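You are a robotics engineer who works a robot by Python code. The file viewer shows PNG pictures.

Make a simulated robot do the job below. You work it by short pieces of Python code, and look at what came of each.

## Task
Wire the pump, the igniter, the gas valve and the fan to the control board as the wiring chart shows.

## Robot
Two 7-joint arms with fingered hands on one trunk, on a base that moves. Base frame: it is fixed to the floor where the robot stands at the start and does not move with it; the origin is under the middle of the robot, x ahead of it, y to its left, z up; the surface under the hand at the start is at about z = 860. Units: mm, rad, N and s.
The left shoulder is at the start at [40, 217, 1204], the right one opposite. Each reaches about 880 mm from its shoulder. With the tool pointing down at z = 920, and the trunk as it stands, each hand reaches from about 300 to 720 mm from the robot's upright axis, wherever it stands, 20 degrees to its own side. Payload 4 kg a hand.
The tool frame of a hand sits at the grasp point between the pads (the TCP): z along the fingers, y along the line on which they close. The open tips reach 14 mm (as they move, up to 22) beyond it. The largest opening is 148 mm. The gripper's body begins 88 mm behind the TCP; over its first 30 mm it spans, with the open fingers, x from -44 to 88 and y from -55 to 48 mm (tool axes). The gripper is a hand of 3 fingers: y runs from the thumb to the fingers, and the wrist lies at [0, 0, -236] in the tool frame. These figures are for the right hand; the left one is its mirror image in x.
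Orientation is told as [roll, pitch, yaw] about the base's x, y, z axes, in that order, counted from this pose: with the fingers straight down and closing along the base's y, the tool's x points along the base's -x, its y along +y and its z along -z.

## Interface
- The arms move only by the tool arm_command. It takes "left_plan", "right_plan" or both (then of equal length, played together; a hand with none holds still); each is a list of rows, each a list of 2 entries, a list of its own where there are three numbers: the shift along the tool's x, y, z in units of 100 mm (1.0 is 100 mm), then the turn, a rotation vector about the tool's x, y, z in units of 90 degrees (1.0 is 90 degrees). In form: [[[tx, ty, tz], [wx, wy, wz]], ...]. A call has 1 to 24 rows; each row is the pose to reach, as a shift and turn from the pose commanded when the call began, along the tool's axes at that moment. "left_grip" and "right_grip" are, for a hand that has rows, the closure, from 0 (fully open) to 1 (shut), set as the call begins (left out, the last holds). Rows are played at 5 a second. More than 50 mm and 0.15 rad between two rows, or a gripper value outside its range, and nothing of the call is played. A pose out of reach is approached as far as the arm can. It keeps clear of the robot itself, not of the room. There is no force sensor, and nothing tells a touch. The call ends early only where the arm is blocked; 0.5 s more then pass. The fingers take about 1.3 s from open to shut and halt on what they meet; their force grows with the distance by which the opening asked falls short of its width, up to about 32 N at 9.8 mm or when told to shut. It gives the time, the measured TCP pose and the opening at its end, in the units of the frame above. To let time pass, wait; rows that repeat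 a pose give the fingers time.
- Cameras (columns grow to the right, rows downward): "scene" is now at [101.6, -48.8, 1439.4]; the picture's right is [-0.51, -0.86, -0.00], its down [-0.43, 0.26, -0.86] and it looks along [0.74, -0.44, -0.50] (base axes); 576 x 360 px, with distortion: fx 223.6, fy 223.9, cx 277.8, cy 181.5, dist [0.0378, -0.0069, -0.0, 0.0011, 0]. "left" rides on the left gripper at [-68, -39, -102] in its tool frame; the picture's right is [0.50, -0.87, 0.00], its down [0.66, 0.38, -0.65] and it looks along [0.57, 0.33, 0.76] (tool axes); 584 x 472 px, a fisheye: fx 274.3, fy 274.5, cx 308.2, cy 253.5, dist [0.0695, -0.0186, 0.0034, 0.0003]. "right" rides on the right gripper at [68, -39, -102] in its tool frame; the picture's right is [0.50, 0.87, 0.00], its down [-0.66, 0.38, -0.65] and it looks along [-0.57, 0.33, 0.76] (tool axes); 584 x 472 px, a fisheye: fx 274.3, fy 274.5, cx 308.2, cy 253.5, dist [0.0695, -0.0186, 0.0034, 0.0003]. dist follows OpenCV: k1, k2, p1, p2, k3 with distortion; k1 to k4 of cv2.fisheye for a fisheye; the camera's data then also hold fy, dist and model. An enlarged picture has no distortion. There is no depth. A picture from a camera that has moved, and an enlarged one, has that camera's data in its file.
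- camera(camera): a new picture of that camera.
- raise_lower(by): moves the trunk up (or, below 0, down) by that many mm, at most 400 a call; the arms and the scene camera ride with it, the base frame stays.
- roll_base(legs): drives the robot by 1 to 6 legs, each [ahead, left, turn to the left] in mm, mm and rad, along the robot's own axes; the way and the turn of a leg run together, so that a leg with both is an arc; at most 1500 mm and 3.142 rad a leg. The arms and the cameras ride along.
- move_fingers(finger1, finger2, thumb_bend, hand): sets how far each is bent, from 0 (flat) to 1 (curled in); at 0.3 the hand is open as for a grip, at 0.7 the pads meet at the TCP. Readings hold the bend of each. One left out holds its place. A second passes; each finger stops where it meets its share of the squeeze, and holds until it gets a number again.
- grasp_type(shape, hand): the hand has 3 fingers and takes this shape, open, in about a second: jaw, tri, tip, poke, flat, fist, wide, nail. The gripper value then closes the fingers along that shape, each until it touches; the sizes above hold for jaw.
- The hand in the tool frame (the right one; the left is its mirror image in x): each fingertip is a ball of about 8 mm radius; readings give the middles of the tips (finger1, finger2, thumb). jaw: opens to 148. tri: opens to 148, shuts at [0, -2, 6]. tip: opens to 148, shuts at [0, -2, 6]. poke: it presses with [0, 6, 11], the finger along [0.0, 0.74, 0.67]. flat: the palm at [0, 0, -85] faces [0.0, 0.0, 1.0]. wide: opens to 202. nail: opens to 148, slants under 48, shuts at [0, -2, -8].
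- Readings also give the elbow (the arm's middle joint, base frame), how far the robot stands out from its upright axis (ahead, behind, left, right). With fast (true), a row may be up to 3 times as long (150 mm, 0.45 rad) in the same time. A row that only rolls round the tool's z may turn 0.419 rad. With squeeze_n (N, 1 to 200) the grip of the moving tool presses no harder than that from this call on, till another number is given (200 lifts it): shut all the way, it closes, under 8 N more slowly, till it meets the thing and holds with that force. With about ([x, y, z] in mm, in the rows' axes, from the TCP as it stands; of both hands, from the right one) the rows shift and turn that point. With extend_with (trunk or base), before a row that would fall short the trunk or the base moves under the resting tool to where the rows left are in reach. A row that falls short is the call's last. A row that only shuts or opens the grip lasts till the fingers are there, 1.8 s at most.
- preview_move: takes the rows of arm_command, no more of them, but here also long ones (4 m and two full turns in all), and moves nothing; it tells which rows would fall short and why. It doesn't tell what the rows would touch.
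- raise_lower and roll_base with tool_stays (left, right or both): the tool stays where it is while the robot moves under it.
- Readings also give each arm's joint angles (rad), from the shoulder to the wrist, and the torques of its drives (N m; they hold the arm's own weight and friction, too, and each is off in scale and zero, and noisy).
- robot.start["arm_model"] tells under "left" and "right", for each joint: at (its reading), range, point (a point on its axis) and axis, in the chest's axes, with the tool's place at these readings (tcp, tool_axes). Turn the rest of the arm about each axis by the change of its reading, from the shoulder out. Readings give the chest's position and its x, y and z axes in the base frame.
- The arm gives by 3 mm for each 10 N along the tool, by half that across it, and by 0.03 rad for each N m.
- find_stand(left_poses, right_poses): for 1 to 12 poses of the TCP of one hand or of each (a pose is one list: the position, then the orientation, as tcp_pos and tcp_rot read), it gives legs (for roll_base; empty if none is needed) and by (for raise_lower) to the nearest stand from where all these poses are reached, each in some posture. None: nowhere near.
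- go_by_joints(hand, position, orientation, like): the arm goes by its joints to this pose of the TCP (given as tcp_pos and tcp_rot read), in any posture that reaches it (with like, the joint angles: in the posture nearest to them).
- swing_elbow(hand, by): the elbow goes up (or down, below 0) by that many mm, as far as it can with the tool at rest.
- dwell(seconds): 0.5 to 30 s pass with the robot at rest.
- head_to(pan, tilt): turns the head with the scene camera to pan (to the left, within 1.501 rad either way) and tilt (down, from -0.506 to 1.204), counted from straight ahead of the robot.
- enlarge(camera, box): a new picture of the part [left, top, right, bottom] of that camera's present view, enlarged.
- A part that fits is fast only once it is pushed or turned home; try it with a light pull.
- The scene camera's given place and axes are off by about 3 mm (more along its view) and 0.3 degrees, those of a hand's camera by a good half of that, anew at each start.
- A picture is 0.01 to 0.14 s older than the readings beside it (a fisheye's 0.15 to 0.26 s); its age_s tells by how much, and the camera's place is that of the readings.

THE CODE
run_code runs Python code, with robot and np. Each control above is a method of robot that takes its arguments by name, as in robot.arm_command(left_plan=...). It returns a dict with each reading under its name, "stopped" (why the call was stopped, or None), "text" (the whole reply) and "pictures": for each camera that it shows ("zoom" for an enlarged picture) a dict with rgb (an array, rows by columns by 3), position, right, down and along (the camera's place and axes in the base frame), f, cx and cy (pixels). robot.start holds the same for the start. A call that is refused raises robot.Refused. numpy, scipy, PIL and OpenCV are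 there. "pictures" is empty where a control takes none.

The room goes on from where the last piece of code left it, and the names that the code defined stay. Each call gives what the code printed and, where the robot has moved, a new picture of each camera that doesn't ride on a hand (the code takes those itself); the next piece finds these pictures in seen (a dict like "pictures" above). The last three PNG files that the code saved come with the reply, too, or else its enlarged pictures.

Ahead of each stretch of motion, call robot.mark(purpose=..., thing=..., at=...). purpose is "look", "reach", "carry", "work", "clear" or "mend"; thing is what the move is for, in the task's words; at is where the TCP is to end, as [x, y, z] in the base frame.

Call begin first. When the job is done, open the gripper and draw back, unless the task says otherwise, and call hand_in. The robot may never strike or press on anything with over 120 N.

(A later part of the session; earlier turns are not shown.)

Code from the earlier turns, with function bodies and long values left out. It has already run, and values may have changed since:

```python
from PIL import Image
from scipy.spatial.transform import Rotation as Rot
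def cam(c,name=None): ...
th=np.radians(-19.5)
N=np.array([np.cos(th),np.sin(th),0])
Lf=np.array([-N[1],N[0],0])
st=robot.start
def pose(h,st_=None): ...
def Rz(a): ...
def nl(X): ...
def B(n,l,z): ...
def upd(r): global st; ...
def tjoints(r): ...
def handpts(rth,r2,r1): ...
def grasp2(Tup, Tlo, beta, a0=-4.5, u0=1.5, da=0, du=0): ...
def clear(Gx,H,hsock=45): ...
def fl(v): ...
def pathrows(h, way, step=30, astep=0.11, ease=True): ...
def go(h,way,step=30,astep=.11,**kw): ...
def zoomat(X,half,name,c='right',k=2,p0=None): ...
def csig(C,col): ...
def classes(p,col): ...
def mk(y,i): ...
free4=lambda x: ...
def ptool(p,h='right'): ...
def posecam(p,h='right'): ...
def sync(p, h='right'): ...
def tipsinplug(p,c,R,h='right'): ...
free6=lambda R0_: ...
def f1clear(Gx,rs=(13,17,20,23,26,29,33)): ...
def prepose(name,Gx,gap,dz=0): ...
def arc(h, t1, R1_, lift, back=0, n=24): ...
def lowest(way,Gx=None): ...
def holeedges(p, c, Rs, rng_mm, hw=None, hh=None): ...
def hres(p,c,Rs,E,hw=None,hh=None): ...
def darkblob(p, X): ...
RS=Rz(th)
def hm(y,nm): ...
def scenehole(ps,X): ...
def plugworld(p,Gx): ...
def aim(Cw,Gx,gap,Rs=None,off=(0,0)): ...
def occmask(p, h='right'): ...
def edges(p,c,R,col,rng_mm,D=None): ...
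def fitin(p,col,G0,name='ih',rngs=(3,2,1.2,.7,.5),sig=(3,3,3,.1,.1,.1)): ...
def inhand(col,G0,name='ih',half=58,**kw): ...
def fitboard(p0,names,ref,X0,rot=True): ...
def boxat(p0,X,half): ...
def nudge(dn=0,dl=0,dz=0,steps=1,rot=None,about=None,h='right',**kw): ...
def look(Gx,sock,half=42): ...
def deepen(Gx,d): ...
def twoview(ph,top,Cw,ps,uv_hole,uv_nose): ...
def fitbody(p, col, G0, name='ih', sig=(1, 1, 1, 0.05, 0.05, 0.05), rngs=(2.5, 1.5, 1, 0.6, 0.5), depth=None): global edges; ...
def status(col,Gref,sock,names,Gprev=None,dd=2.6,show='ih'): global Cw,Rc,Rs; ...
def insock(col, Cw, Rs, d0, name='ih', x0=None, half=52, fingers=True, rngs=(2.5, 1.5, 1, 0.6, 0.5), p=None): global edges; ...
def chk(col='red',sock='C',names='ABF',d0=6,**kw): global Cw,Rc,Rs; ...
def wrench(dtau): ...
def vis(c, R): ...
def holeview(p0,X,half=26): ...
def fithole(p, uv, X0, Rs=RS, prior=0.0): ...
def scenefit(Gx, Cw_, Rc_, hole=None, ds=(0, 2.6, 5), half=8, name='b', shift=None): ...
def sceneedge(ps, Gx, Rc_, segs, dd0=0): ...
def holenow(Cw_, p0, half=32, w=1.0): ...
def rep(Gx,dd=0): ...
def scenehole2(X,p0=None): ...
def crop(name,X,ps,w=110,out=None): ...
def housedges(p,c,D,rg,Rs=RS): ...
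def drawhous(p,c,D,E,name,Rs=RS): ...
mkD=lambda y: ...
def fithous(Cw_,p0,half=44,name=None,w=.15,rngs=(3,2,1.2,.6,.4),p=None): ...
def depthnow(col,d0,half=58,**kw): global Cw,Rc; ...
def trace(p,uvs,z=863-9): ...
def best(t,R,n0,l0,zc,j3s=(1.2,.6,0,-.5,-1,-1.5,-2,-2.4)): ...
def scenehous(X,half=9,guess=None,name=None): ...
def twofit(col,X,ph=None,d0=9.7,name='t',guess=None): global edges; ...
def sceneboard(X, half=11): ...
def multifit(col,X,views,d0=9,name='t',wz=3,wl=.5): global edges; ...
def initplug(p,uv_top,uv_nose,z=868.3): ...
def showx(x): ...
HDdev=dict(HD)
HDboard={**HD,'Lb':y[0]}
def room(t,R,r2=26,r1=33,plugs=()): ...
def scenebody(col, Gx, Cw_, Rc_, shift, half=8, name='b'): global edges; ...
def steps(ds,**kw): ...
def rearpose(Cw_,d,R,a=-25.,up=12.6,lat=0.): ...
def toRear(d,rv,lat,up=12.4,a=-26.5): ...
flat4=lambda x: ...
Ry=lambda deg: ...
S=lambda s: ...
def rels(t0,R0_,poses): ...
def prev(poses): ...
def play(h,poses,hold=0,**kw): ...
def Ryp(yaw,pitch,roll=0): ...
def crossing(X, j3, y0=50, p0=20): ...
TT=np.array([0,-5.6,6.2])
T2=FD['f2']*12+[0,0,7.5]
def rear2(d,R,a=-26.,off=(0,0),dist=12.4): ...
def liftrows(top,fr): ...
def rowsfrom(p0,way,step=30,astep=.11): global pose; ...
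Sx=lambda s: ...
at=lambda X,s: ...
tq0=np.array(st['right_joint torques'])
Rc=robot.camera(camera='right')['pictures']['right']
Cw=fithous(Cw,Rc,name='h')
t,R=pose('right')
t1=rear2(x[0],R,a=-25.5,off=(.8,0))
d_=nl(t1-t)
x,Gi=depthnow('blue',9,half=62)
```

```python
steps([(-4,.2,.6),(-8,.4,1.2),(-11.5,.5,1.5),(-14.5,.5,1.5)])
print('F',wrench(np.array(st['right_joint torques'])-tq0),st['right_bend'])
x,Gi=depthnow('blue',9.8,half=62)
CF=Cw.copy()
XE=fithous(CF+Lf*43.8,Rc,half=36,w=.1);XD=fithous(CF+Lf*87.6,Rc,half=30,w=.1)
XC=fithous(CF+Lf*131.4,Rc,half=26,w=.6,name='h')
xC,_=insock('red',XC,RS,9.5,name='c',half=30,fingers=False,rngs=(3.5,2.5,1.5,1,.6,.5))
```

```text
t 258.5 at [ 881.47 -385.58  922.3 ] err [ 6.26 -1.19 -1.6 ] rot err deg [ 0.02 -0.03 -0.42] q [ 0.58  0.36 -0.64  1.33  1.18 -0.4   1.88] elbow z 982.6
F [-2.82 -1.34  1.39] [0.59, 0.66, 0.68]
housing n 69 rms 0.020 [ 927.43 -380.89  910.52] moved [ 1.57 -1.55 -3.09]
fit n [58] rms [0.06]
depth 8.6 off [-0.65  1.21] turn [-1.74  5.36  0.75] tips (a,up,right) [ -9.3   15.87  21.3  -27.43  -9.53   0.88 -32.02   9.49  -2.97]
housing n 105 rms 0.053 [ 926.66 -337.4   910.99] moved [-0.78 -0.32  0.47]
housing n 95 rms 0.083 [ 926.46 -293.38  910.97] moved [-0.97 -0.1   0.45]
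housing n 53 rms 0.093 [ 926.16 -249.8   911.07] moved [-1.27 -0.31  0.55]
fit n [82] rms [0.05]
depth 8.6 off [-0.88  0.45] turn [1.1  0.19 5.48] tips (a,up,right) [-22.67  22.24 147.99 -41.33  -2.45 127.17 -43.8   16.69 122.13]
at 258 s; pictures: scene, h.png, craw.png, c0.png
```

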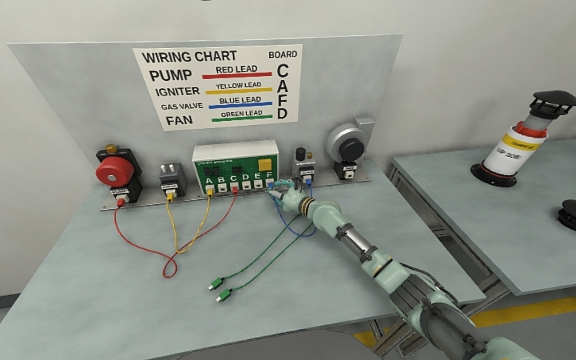

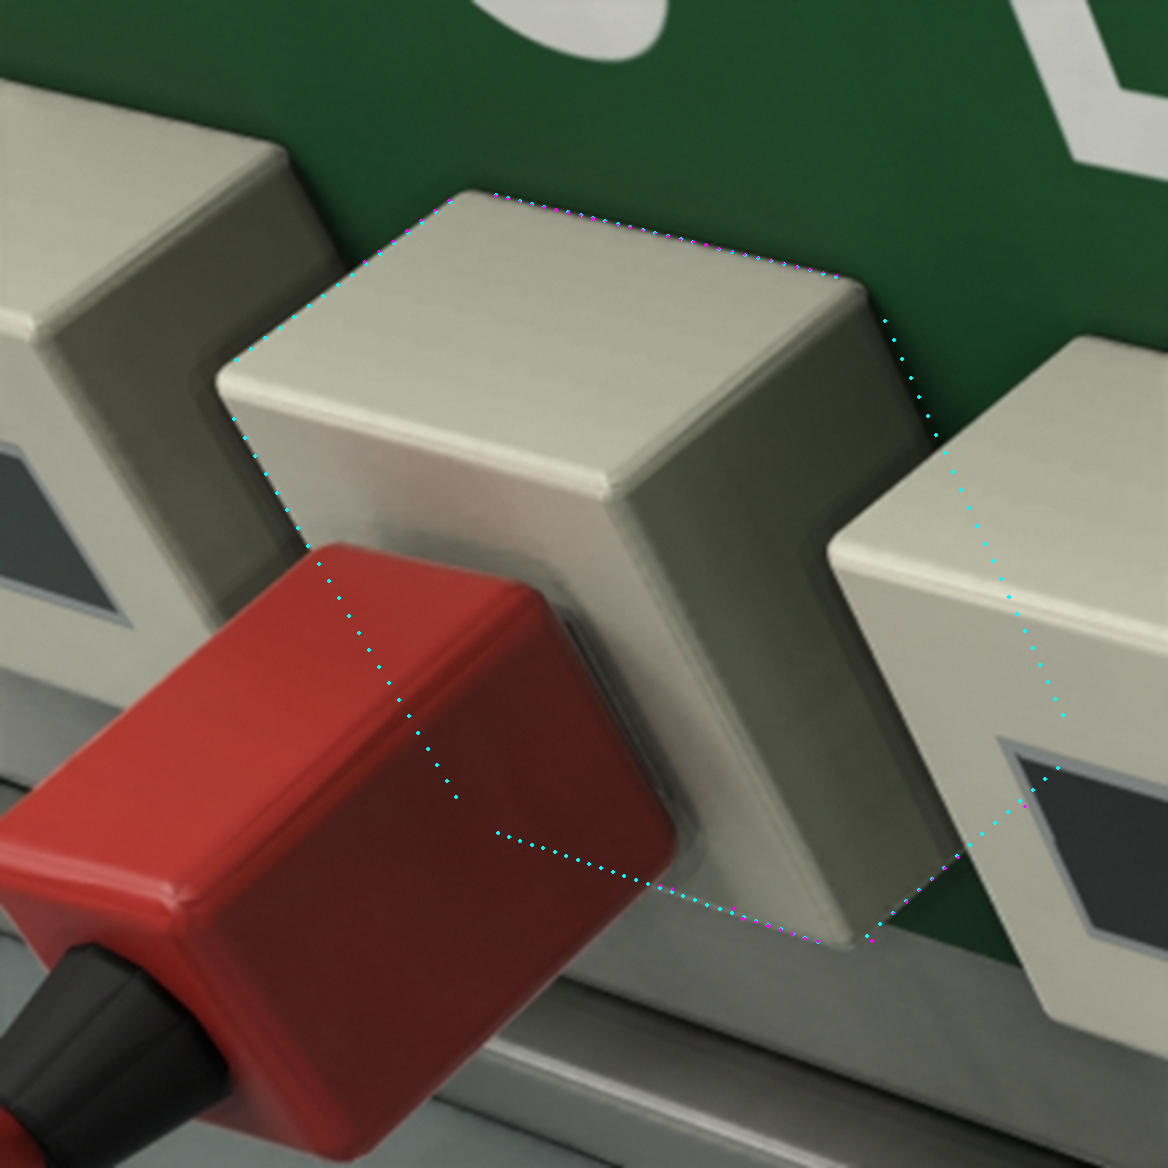

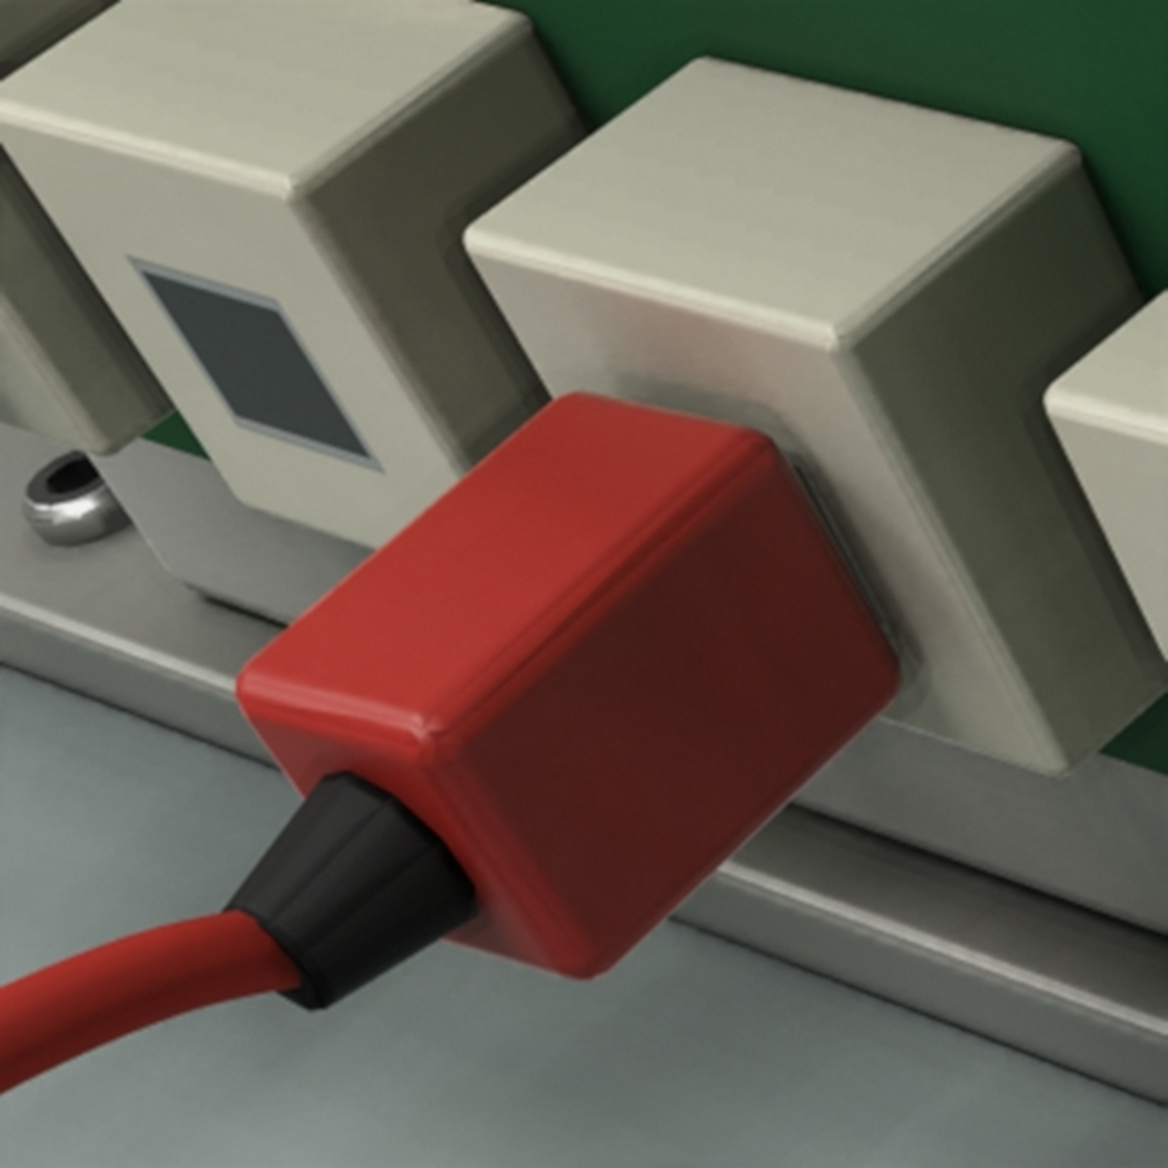

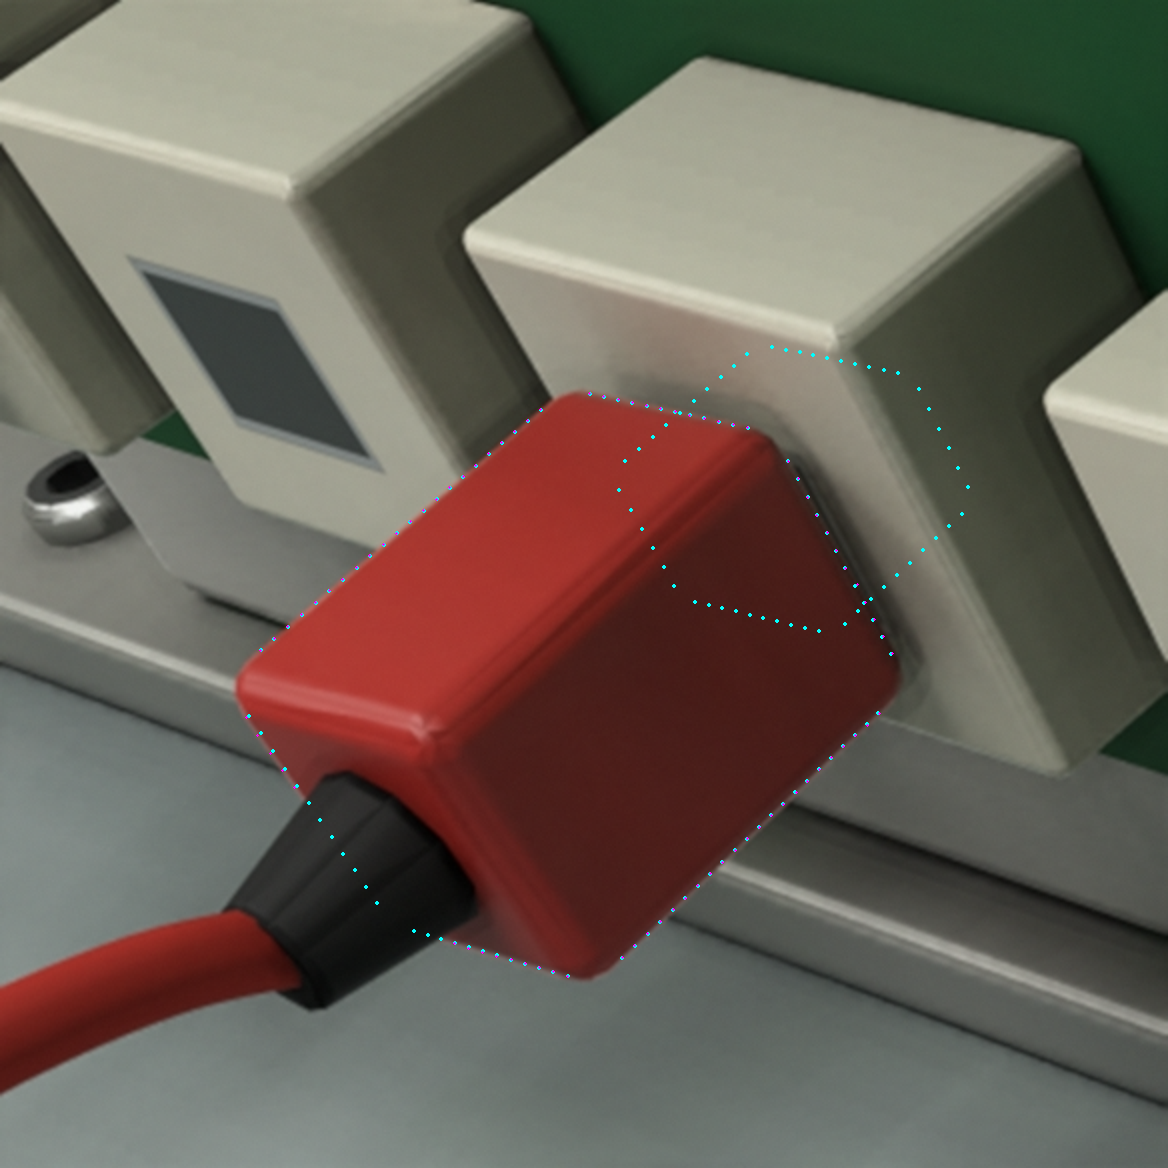

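```python
x,Gi=insock('blue',CF,RS,9.8,name='a',half=62,rngs=(3.5,2.5,1.5,1,.6,.5))
ps=cam('scene');pa=zoomat(CF-N*10,7,'b','scene',p0=ps)
Image.open('araw.png').save('a1.png');Image.open('a0.png').save('a2.png');Image.open('b.png').save('a3.png')
```

```text
fit n [58] rms [0.06]
depth 8.6 off [-0.65  1.22] turn [-1.67  5.34  0.73] tips (a,up,right) [ -9.27  15.9   21.28 -27.41  -9.53   0.89 -32.     9.5   -2.97]
at 258 s; pictures: a1.png, a2.png, a3.png
```

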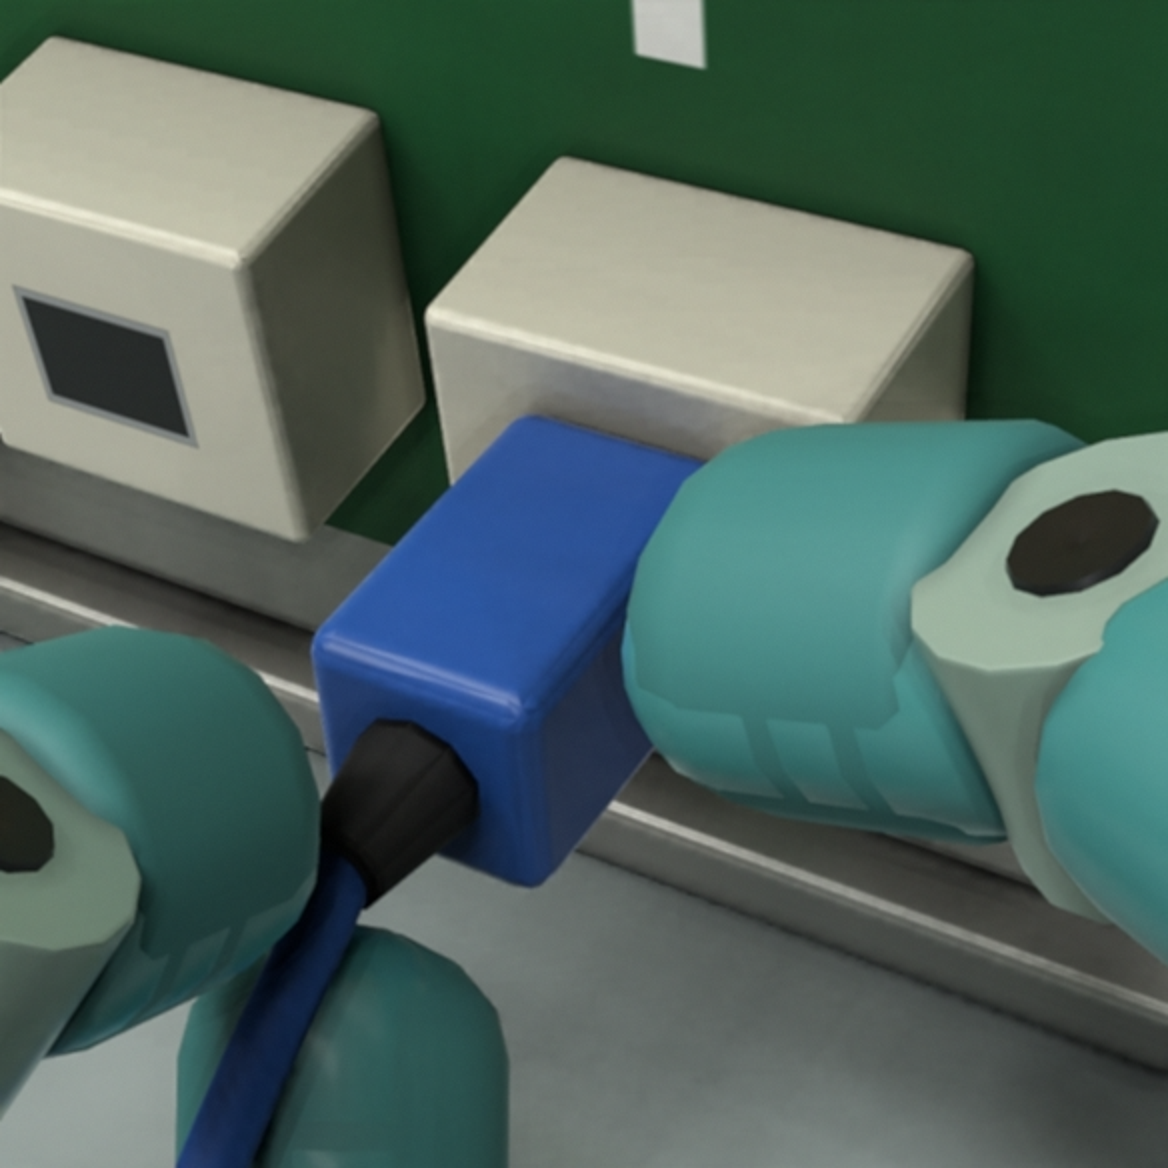

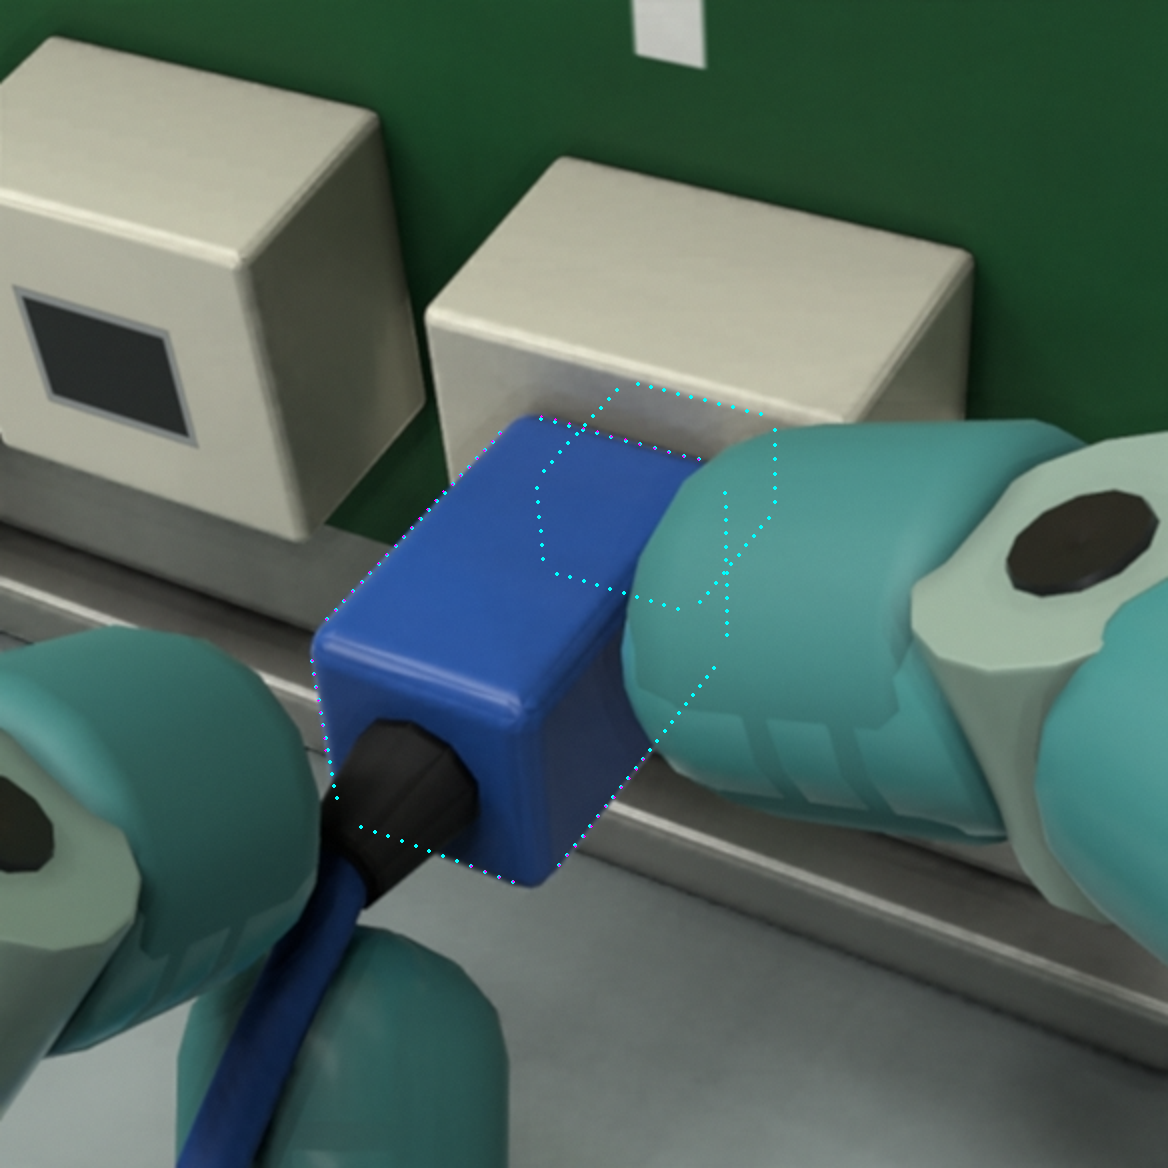

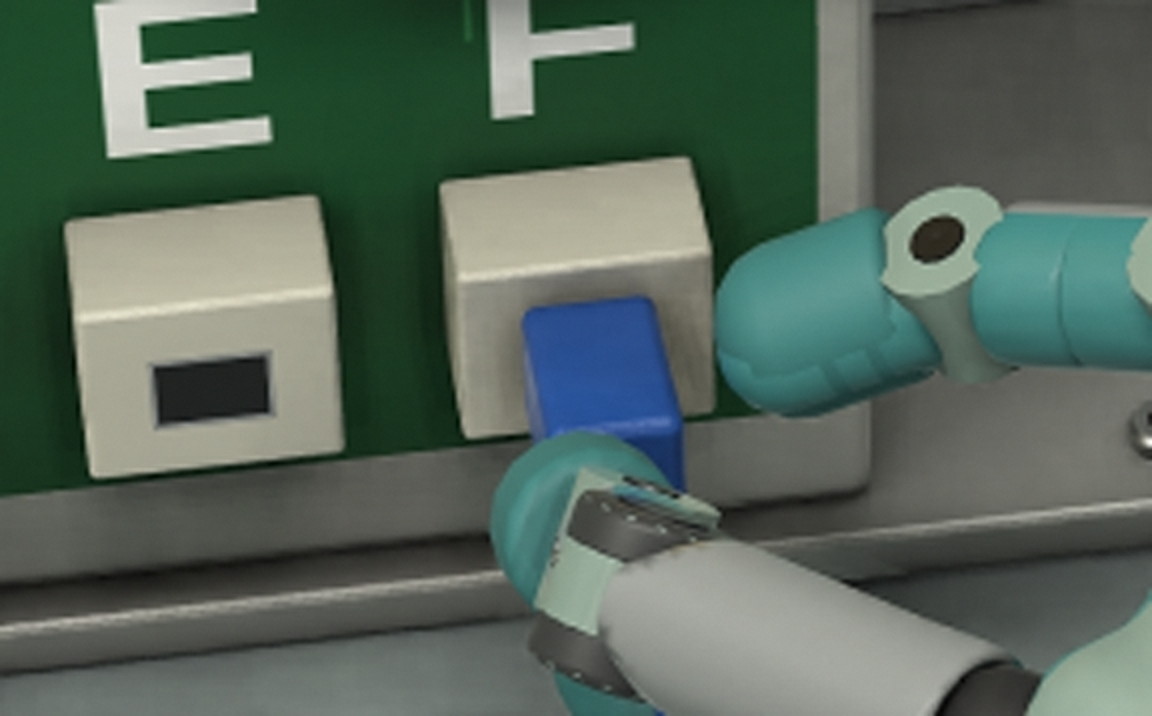

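```python
robot.mark(purpose='work',thing='blue plug home in board socket F',at=fl(pose('right')[0]+B(8,0,-2)))
steps([(3,-.2,-2),(7,-.3,-2.2),(11,-.3,-1.8),(14,-.3,-1.4)])
print('F',wrench(np.array(st['right_joint torques'])-tq0),st['right_bend'])
x,Gi=depthnow('blue',9.8,half=62)
```

```text
t 259.9 at [ 892.39 -384.36  918.4 ] err [-3.08  1.52 -2.5 ] rot err deg [0.07 0.32 0.32] q [ 0.64  0.37 -0.71  1.26  1.29 -0.35  1.8 ] elbow z 995.1
F [ 9.3  -1.85  0.47] [0.59, 0.67, 0.67]
housing n 59 rms 0.018 [ 927.66 -380.91  910.86] moved [ 0.22 -0.02  0.34]
fit n [53] rms [0.06]
depth 9.7 off [-0.48  0.46] turn [-2.42 -1.34  0.26] tips (a,up,right) [  2.1   14.69  20.92 -19.88  -4.85  -0.59 -20.89  12.11  -3.16]
at 260 s; pictures: scene, h.png, araw.png, a0.png
```

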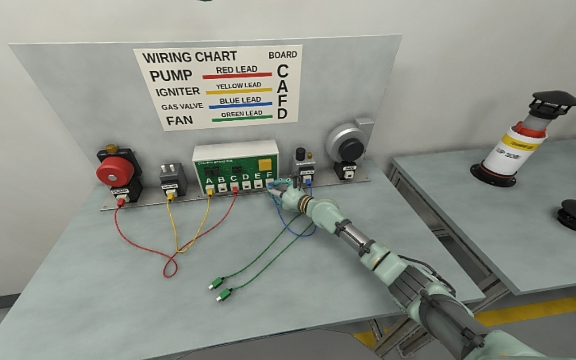

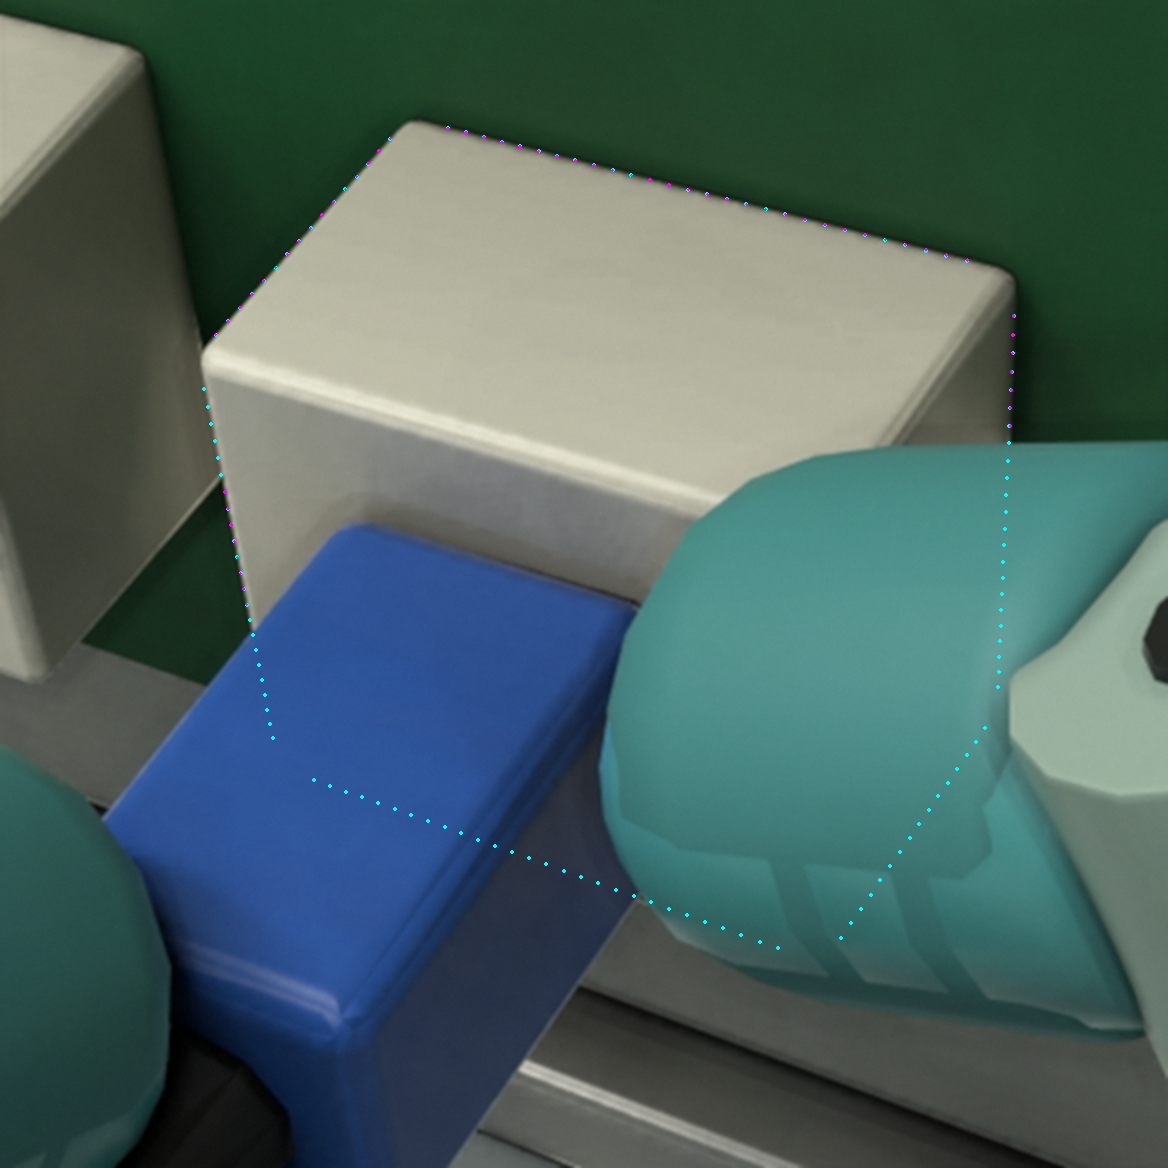

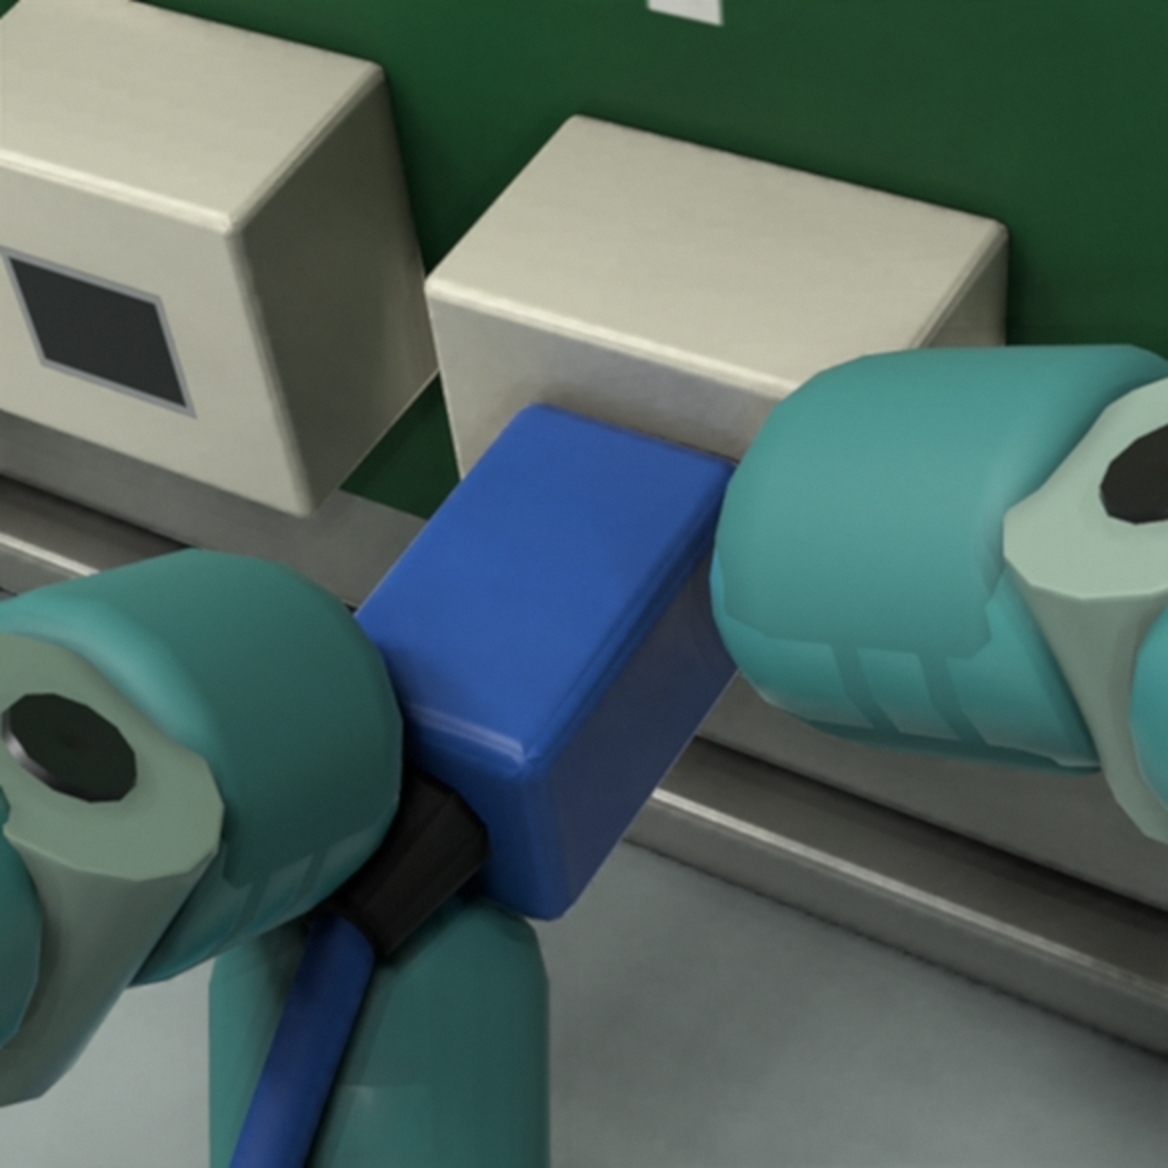

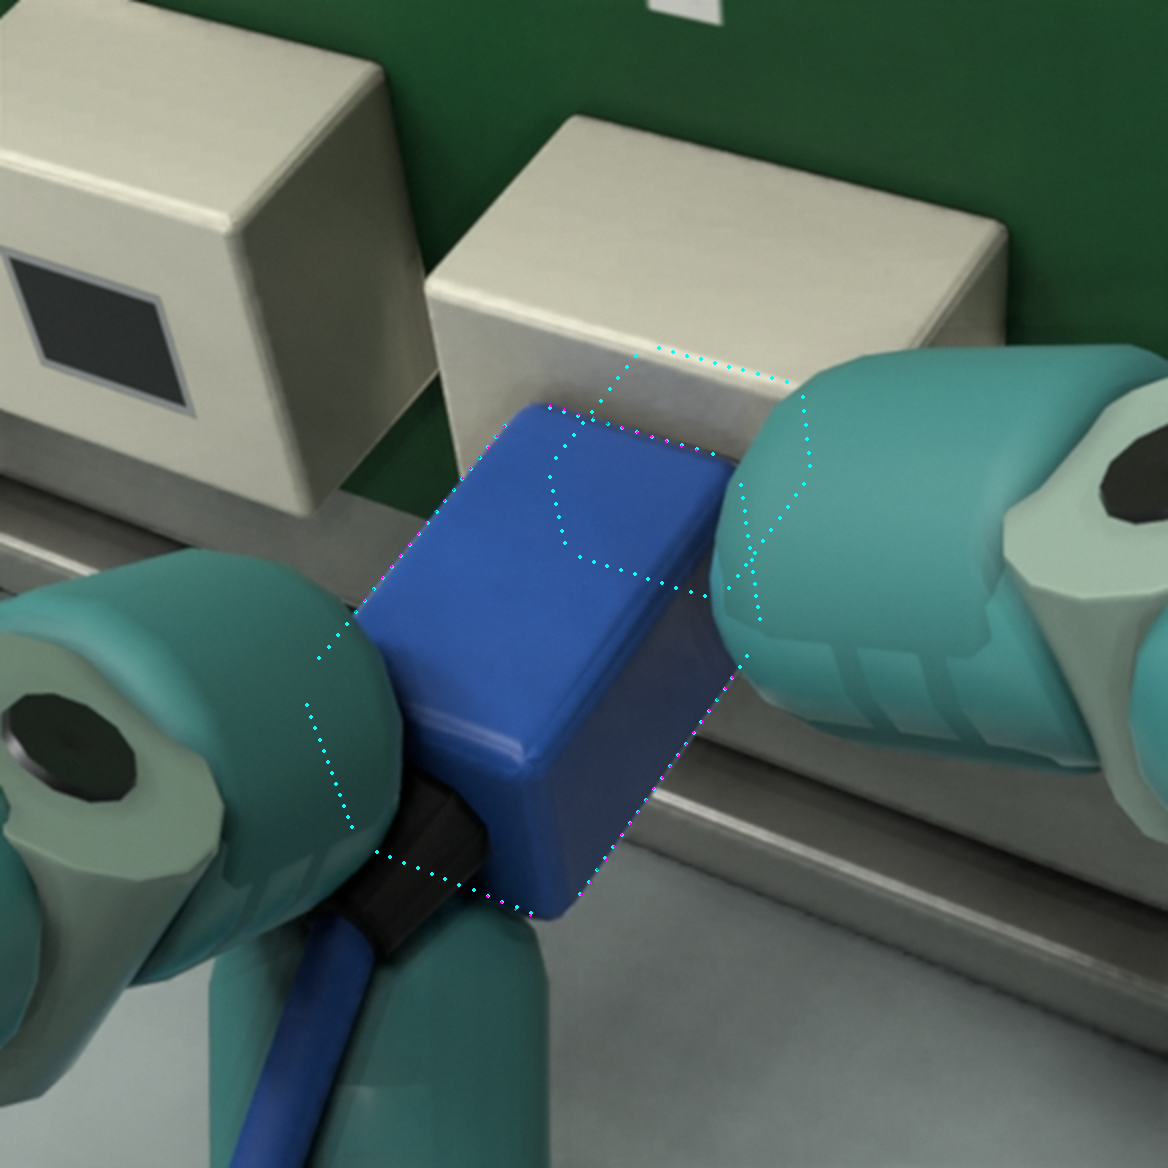

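```python
steps([(1.5,0,0),(3.5,0,0)])
print('F',wrench(np.array(st['right_joint torques'])-tq0),st['right_bend'])
x,Gi=depthnow('blue',9.8,half=62)
steps([(-3,0,-.2),(-6,0,-.5),(-9,0,-.8)])
print('F',wrench(np.array(st['right_joint torques'])-tq0),st['right_bend'])
x,Gi=depthnow('blue',9.8,half=62)
```

```text
t 260.8 at [ 892.83 -384.42  918.4 ] err [-3.06 -0.06  0.  ] rot err deg [-0.11  0.07  0.27] q [ 0.65  0.38 -0.72  1.25  1.31 -0.34  1.78] elbow z 997.6
F [16.08 -2.95  0.7 ] [0.59, 0.68, 0.67]
housing n 60 rms 0.018 [ 928.15 -381.1   911.06] moved [ 0.5  -0.19  0.2 ]
fit n [53] rms [0.06]
depth 9.7 off [-0.61  0.61] turn [-2.29 -1.19 -0.29] tips (a,up,right) [  2.69  14.04  20.86 -19.55  -5.53  -0.34 -20.12  12.06  -3.42]
t 261.9 at [ 890.97 -386.35  918.4 ] err [ 7.14 -1.93  0.8 ] rot err deg [ 0.07 -0.32 -0.29] q [ 0.63  0.38 -0.7   1.28  1.26 -0.35  1.82] elbow z 991.4
F [ 0.13 -3.7   0.93] [0.59, 0.67, 0.68]
housing n 61 rms 0.017 [ 927.3  -381.44  911.42] moved [-0.85 -0.35  0.36]
fit n [51] rms [0.09]
depth 9.7 off [-0.74  0.46] turn [-3.8  -2.62  0.8 ] tips (a,up,right) [  0.38  14.35  20.99 -20.86  -4.5   -0.31 -20.82  12.53  -4.12]
at 262 s; pictures: scene, h.png, araw.png, a0.png
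```

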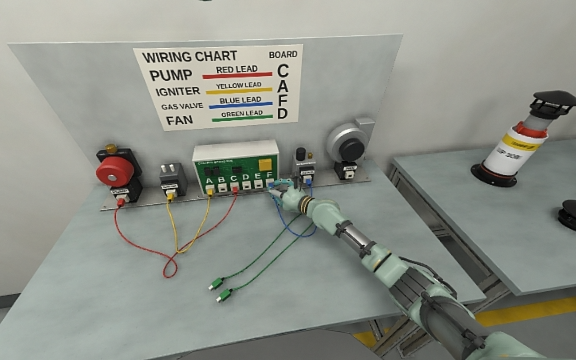

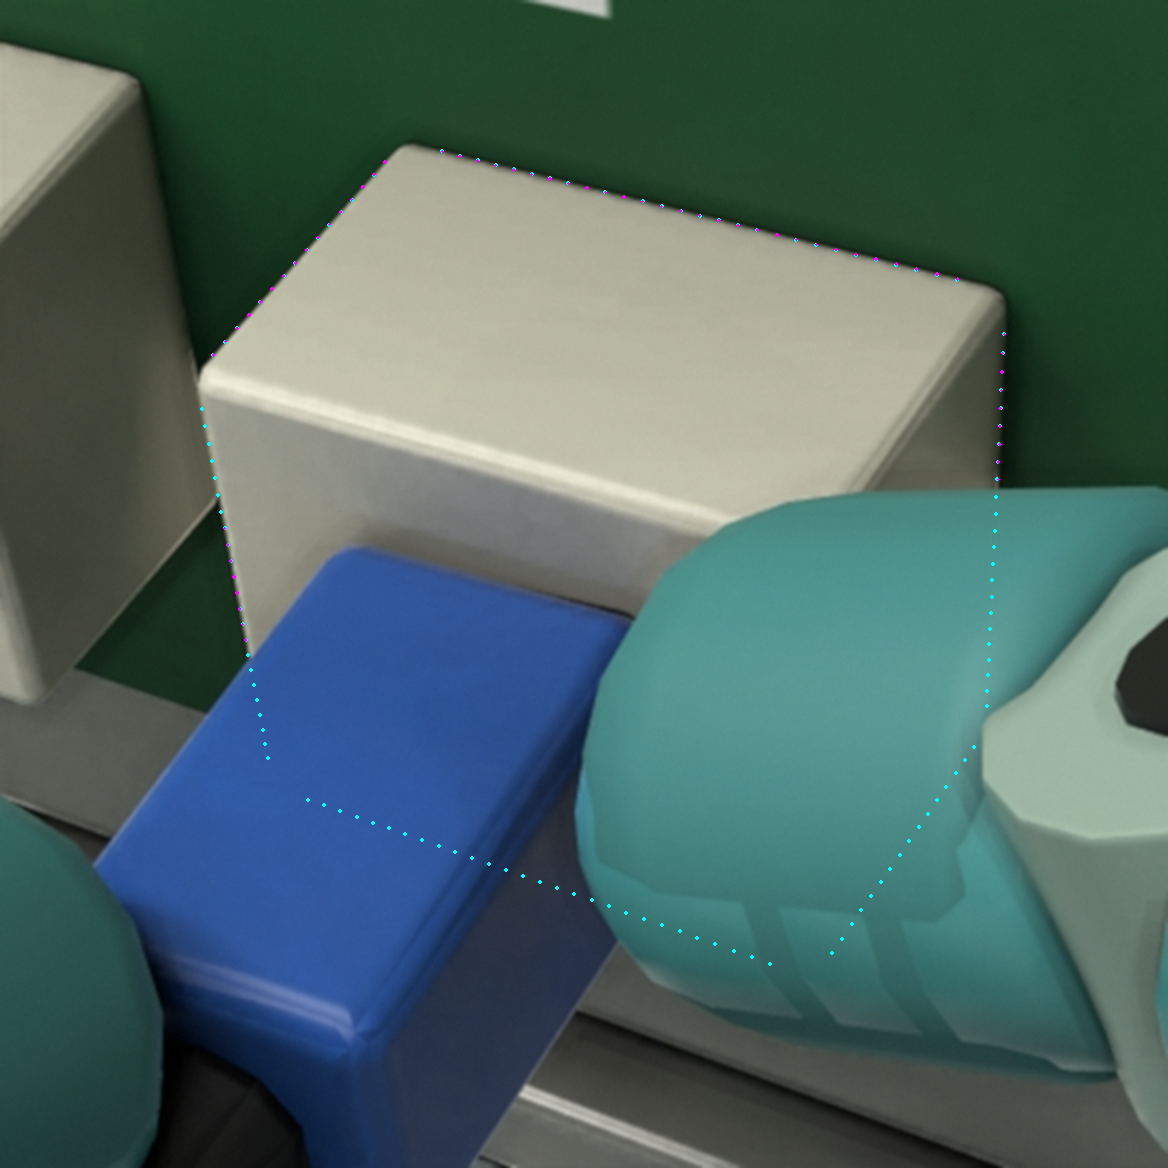

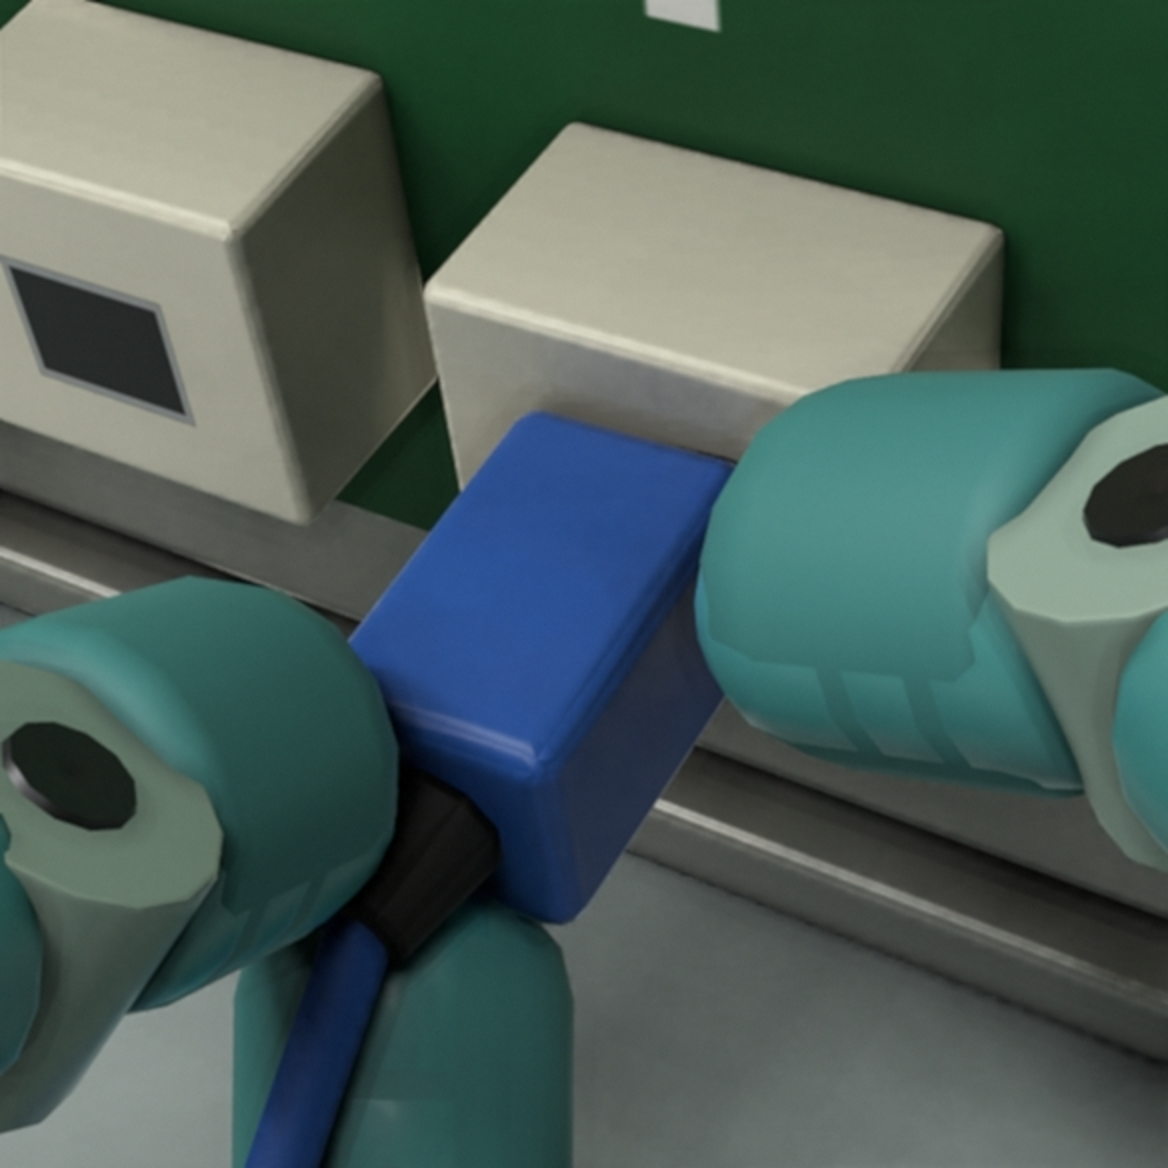

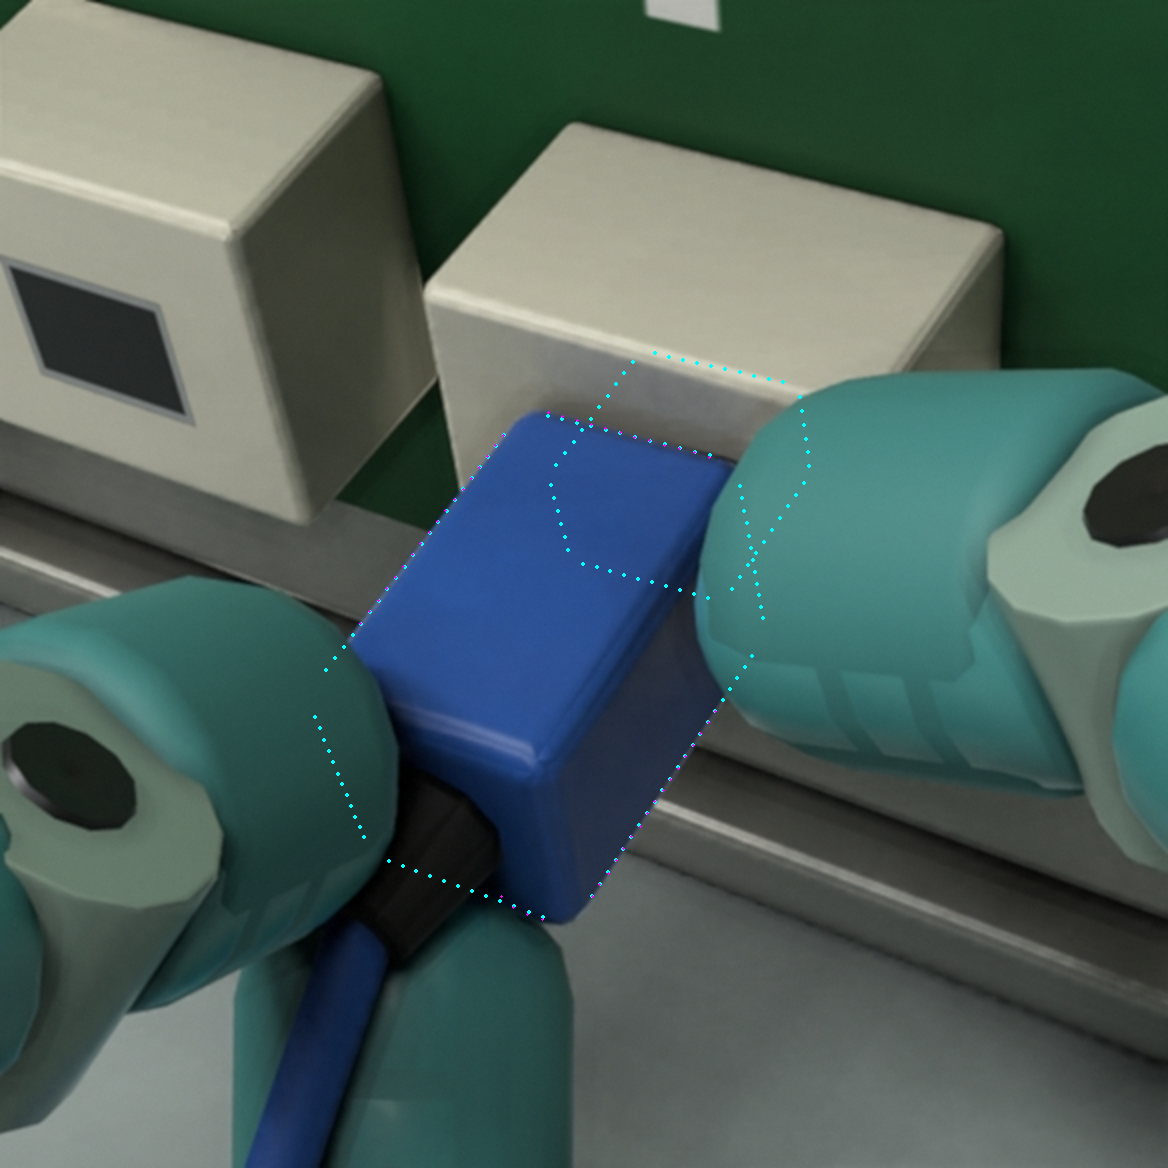

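```python
robot.mark(purpose='clear',thing='blue plug at F',at=fl(pose('right')[0]+B(-45,-80,45)))
upd(robot.move_fingers(finger2=0.56,thumb_bend=0.67,finger1=0.58,hand='right'));print(st['right_bend'],st['right_fingertips'])
x,Gi=depthnow('blue',9.8,half=62);CF=Cw.copy()
XE=fithous(CF+Lf*43.8,Rc,half=36,w=.1);XD=fithous(CF+Lf*87.6,Rc,half=30,w=.1);XC=XD+(XD-CF)/2
XC=fithous(XC,Rc,half=26,w=3)
ph=zoomat(XC-N*10,30,'craw','right',p0=Rc)
psC=sceneboard(XC);multifit('red',XC,[psC],name='t');xC=multifit('red',XC,[psC,{k:v for k,v in ph.items() if k[0]!='_'}],name='t',wz=.05,wl=.05)
for nm,col,X,hd in[('gas','blue',B(928,-530,913),HDdev),('ign','yellow',B(925,-30,913),HDdev),('A','yellow',XC+Lf*87.6,HDboard),('pump','red',B(926,134,912),HDdev),('C','red',XC,HDboard)]:
    HD=hd;print(nm)
    try:twofit(col,X,name='u'+nm)
    except Exception as e:print(e)
HD=HDboard
Image.open('t0.png').save('a1.png');Image.open('uign0.png').save('a2.png');Image.open('uA0.png').save('a3.png')
```

```text
[0.57, 0.56, 0.66] [[28.4, 15.7, 5.9], [-30.0, 16.6, 6.6], [0.3, -12.5, 4.7]]
housing n 65 rms 0.041 [ 927.78 -380.59  911.42] moved [0.48 0.86 0.  ]
fit n [64] rms [0.05]
depth 9.4 off [-0.66  0.59] turn [-1.37  0.34  1.82] tips (a,up,right) [  2.46  15.4   26.12 -26.32 -28.39   0.3  -21.58  12.99  -5.55]
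housing n 109 rms 0.114 [ 927.32 -336.95  911.61] moved [-0.46 -0.16  0.19]
housing n 91 rms 0.096 [ 927.24 -292.83  911.48] moved [-0.54  0.16  0.05]
housing n 53 rms 0.087 [ 927.03 -249.    911.47] moved [ 0.06 -0.05 -0.04]
pitch [ 0.   44.74 -0.  ] shift [-0.   0.2  8.6]
fit n [71] rms [0.13]
depth 10.05 off [-0.09  0.  ] turn [-1.33 -6.62  3.34]
fit n [69, 81] rms [0.16, 0.19]
depth 9.26 off [-0.15  0.04] turn [-0.68 -2.06  3.31]
gas
scene housing n 70 rms 0.26 shift [0.85 0.32 9.81]
fit n [82] rms [0.16]
depth 10.89 off [-0.09  0.01] turn [ 1.57 -4.36  2.65]
ign
scene housing n 1 rms 0.00 shift [  8.65 -35.88   0.69]
numpy/_core/fromnumeric.py:3860: RuntimeWarning: Mean of empty slice.
  return _methods._mean(a, axis=axis, dtype=dtype,
numpy/_core/_methods.py:144: RuntimeWarning: invalid value encountered in scalar divide
  ret = ret.dtype.type(ret / rcount)
fit n [0] rms [nan]
depth 9.70 off [0. 0.] turn [0. 0. 0.]
A
scene housing n 109 rms 0.22 shift [-0.12 -1.72  8.41]
fit n [81] rms [0.15]
depth 10.11 off [-0.35  0.  ] turn [-4.39 -4.33  0.52]
pump
scene housing n 14 rms 0.17 shift [ 11.76 -30.56  -1.95]
fit n [0] rms [nan]
depth 9.70 off [0. 0.] turn [0. 0. 0.]
C
scene housing n 106 rms 0.24 shift [-0.4  -0.02  8.56]
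fit n [68] rms [0.13]
depth 9.63 off [-0.33  0.  ] turn [-1.49 -6.53  3.24]
at 263 s; pictures: scene, a1.png, a2.png, a3.png
```

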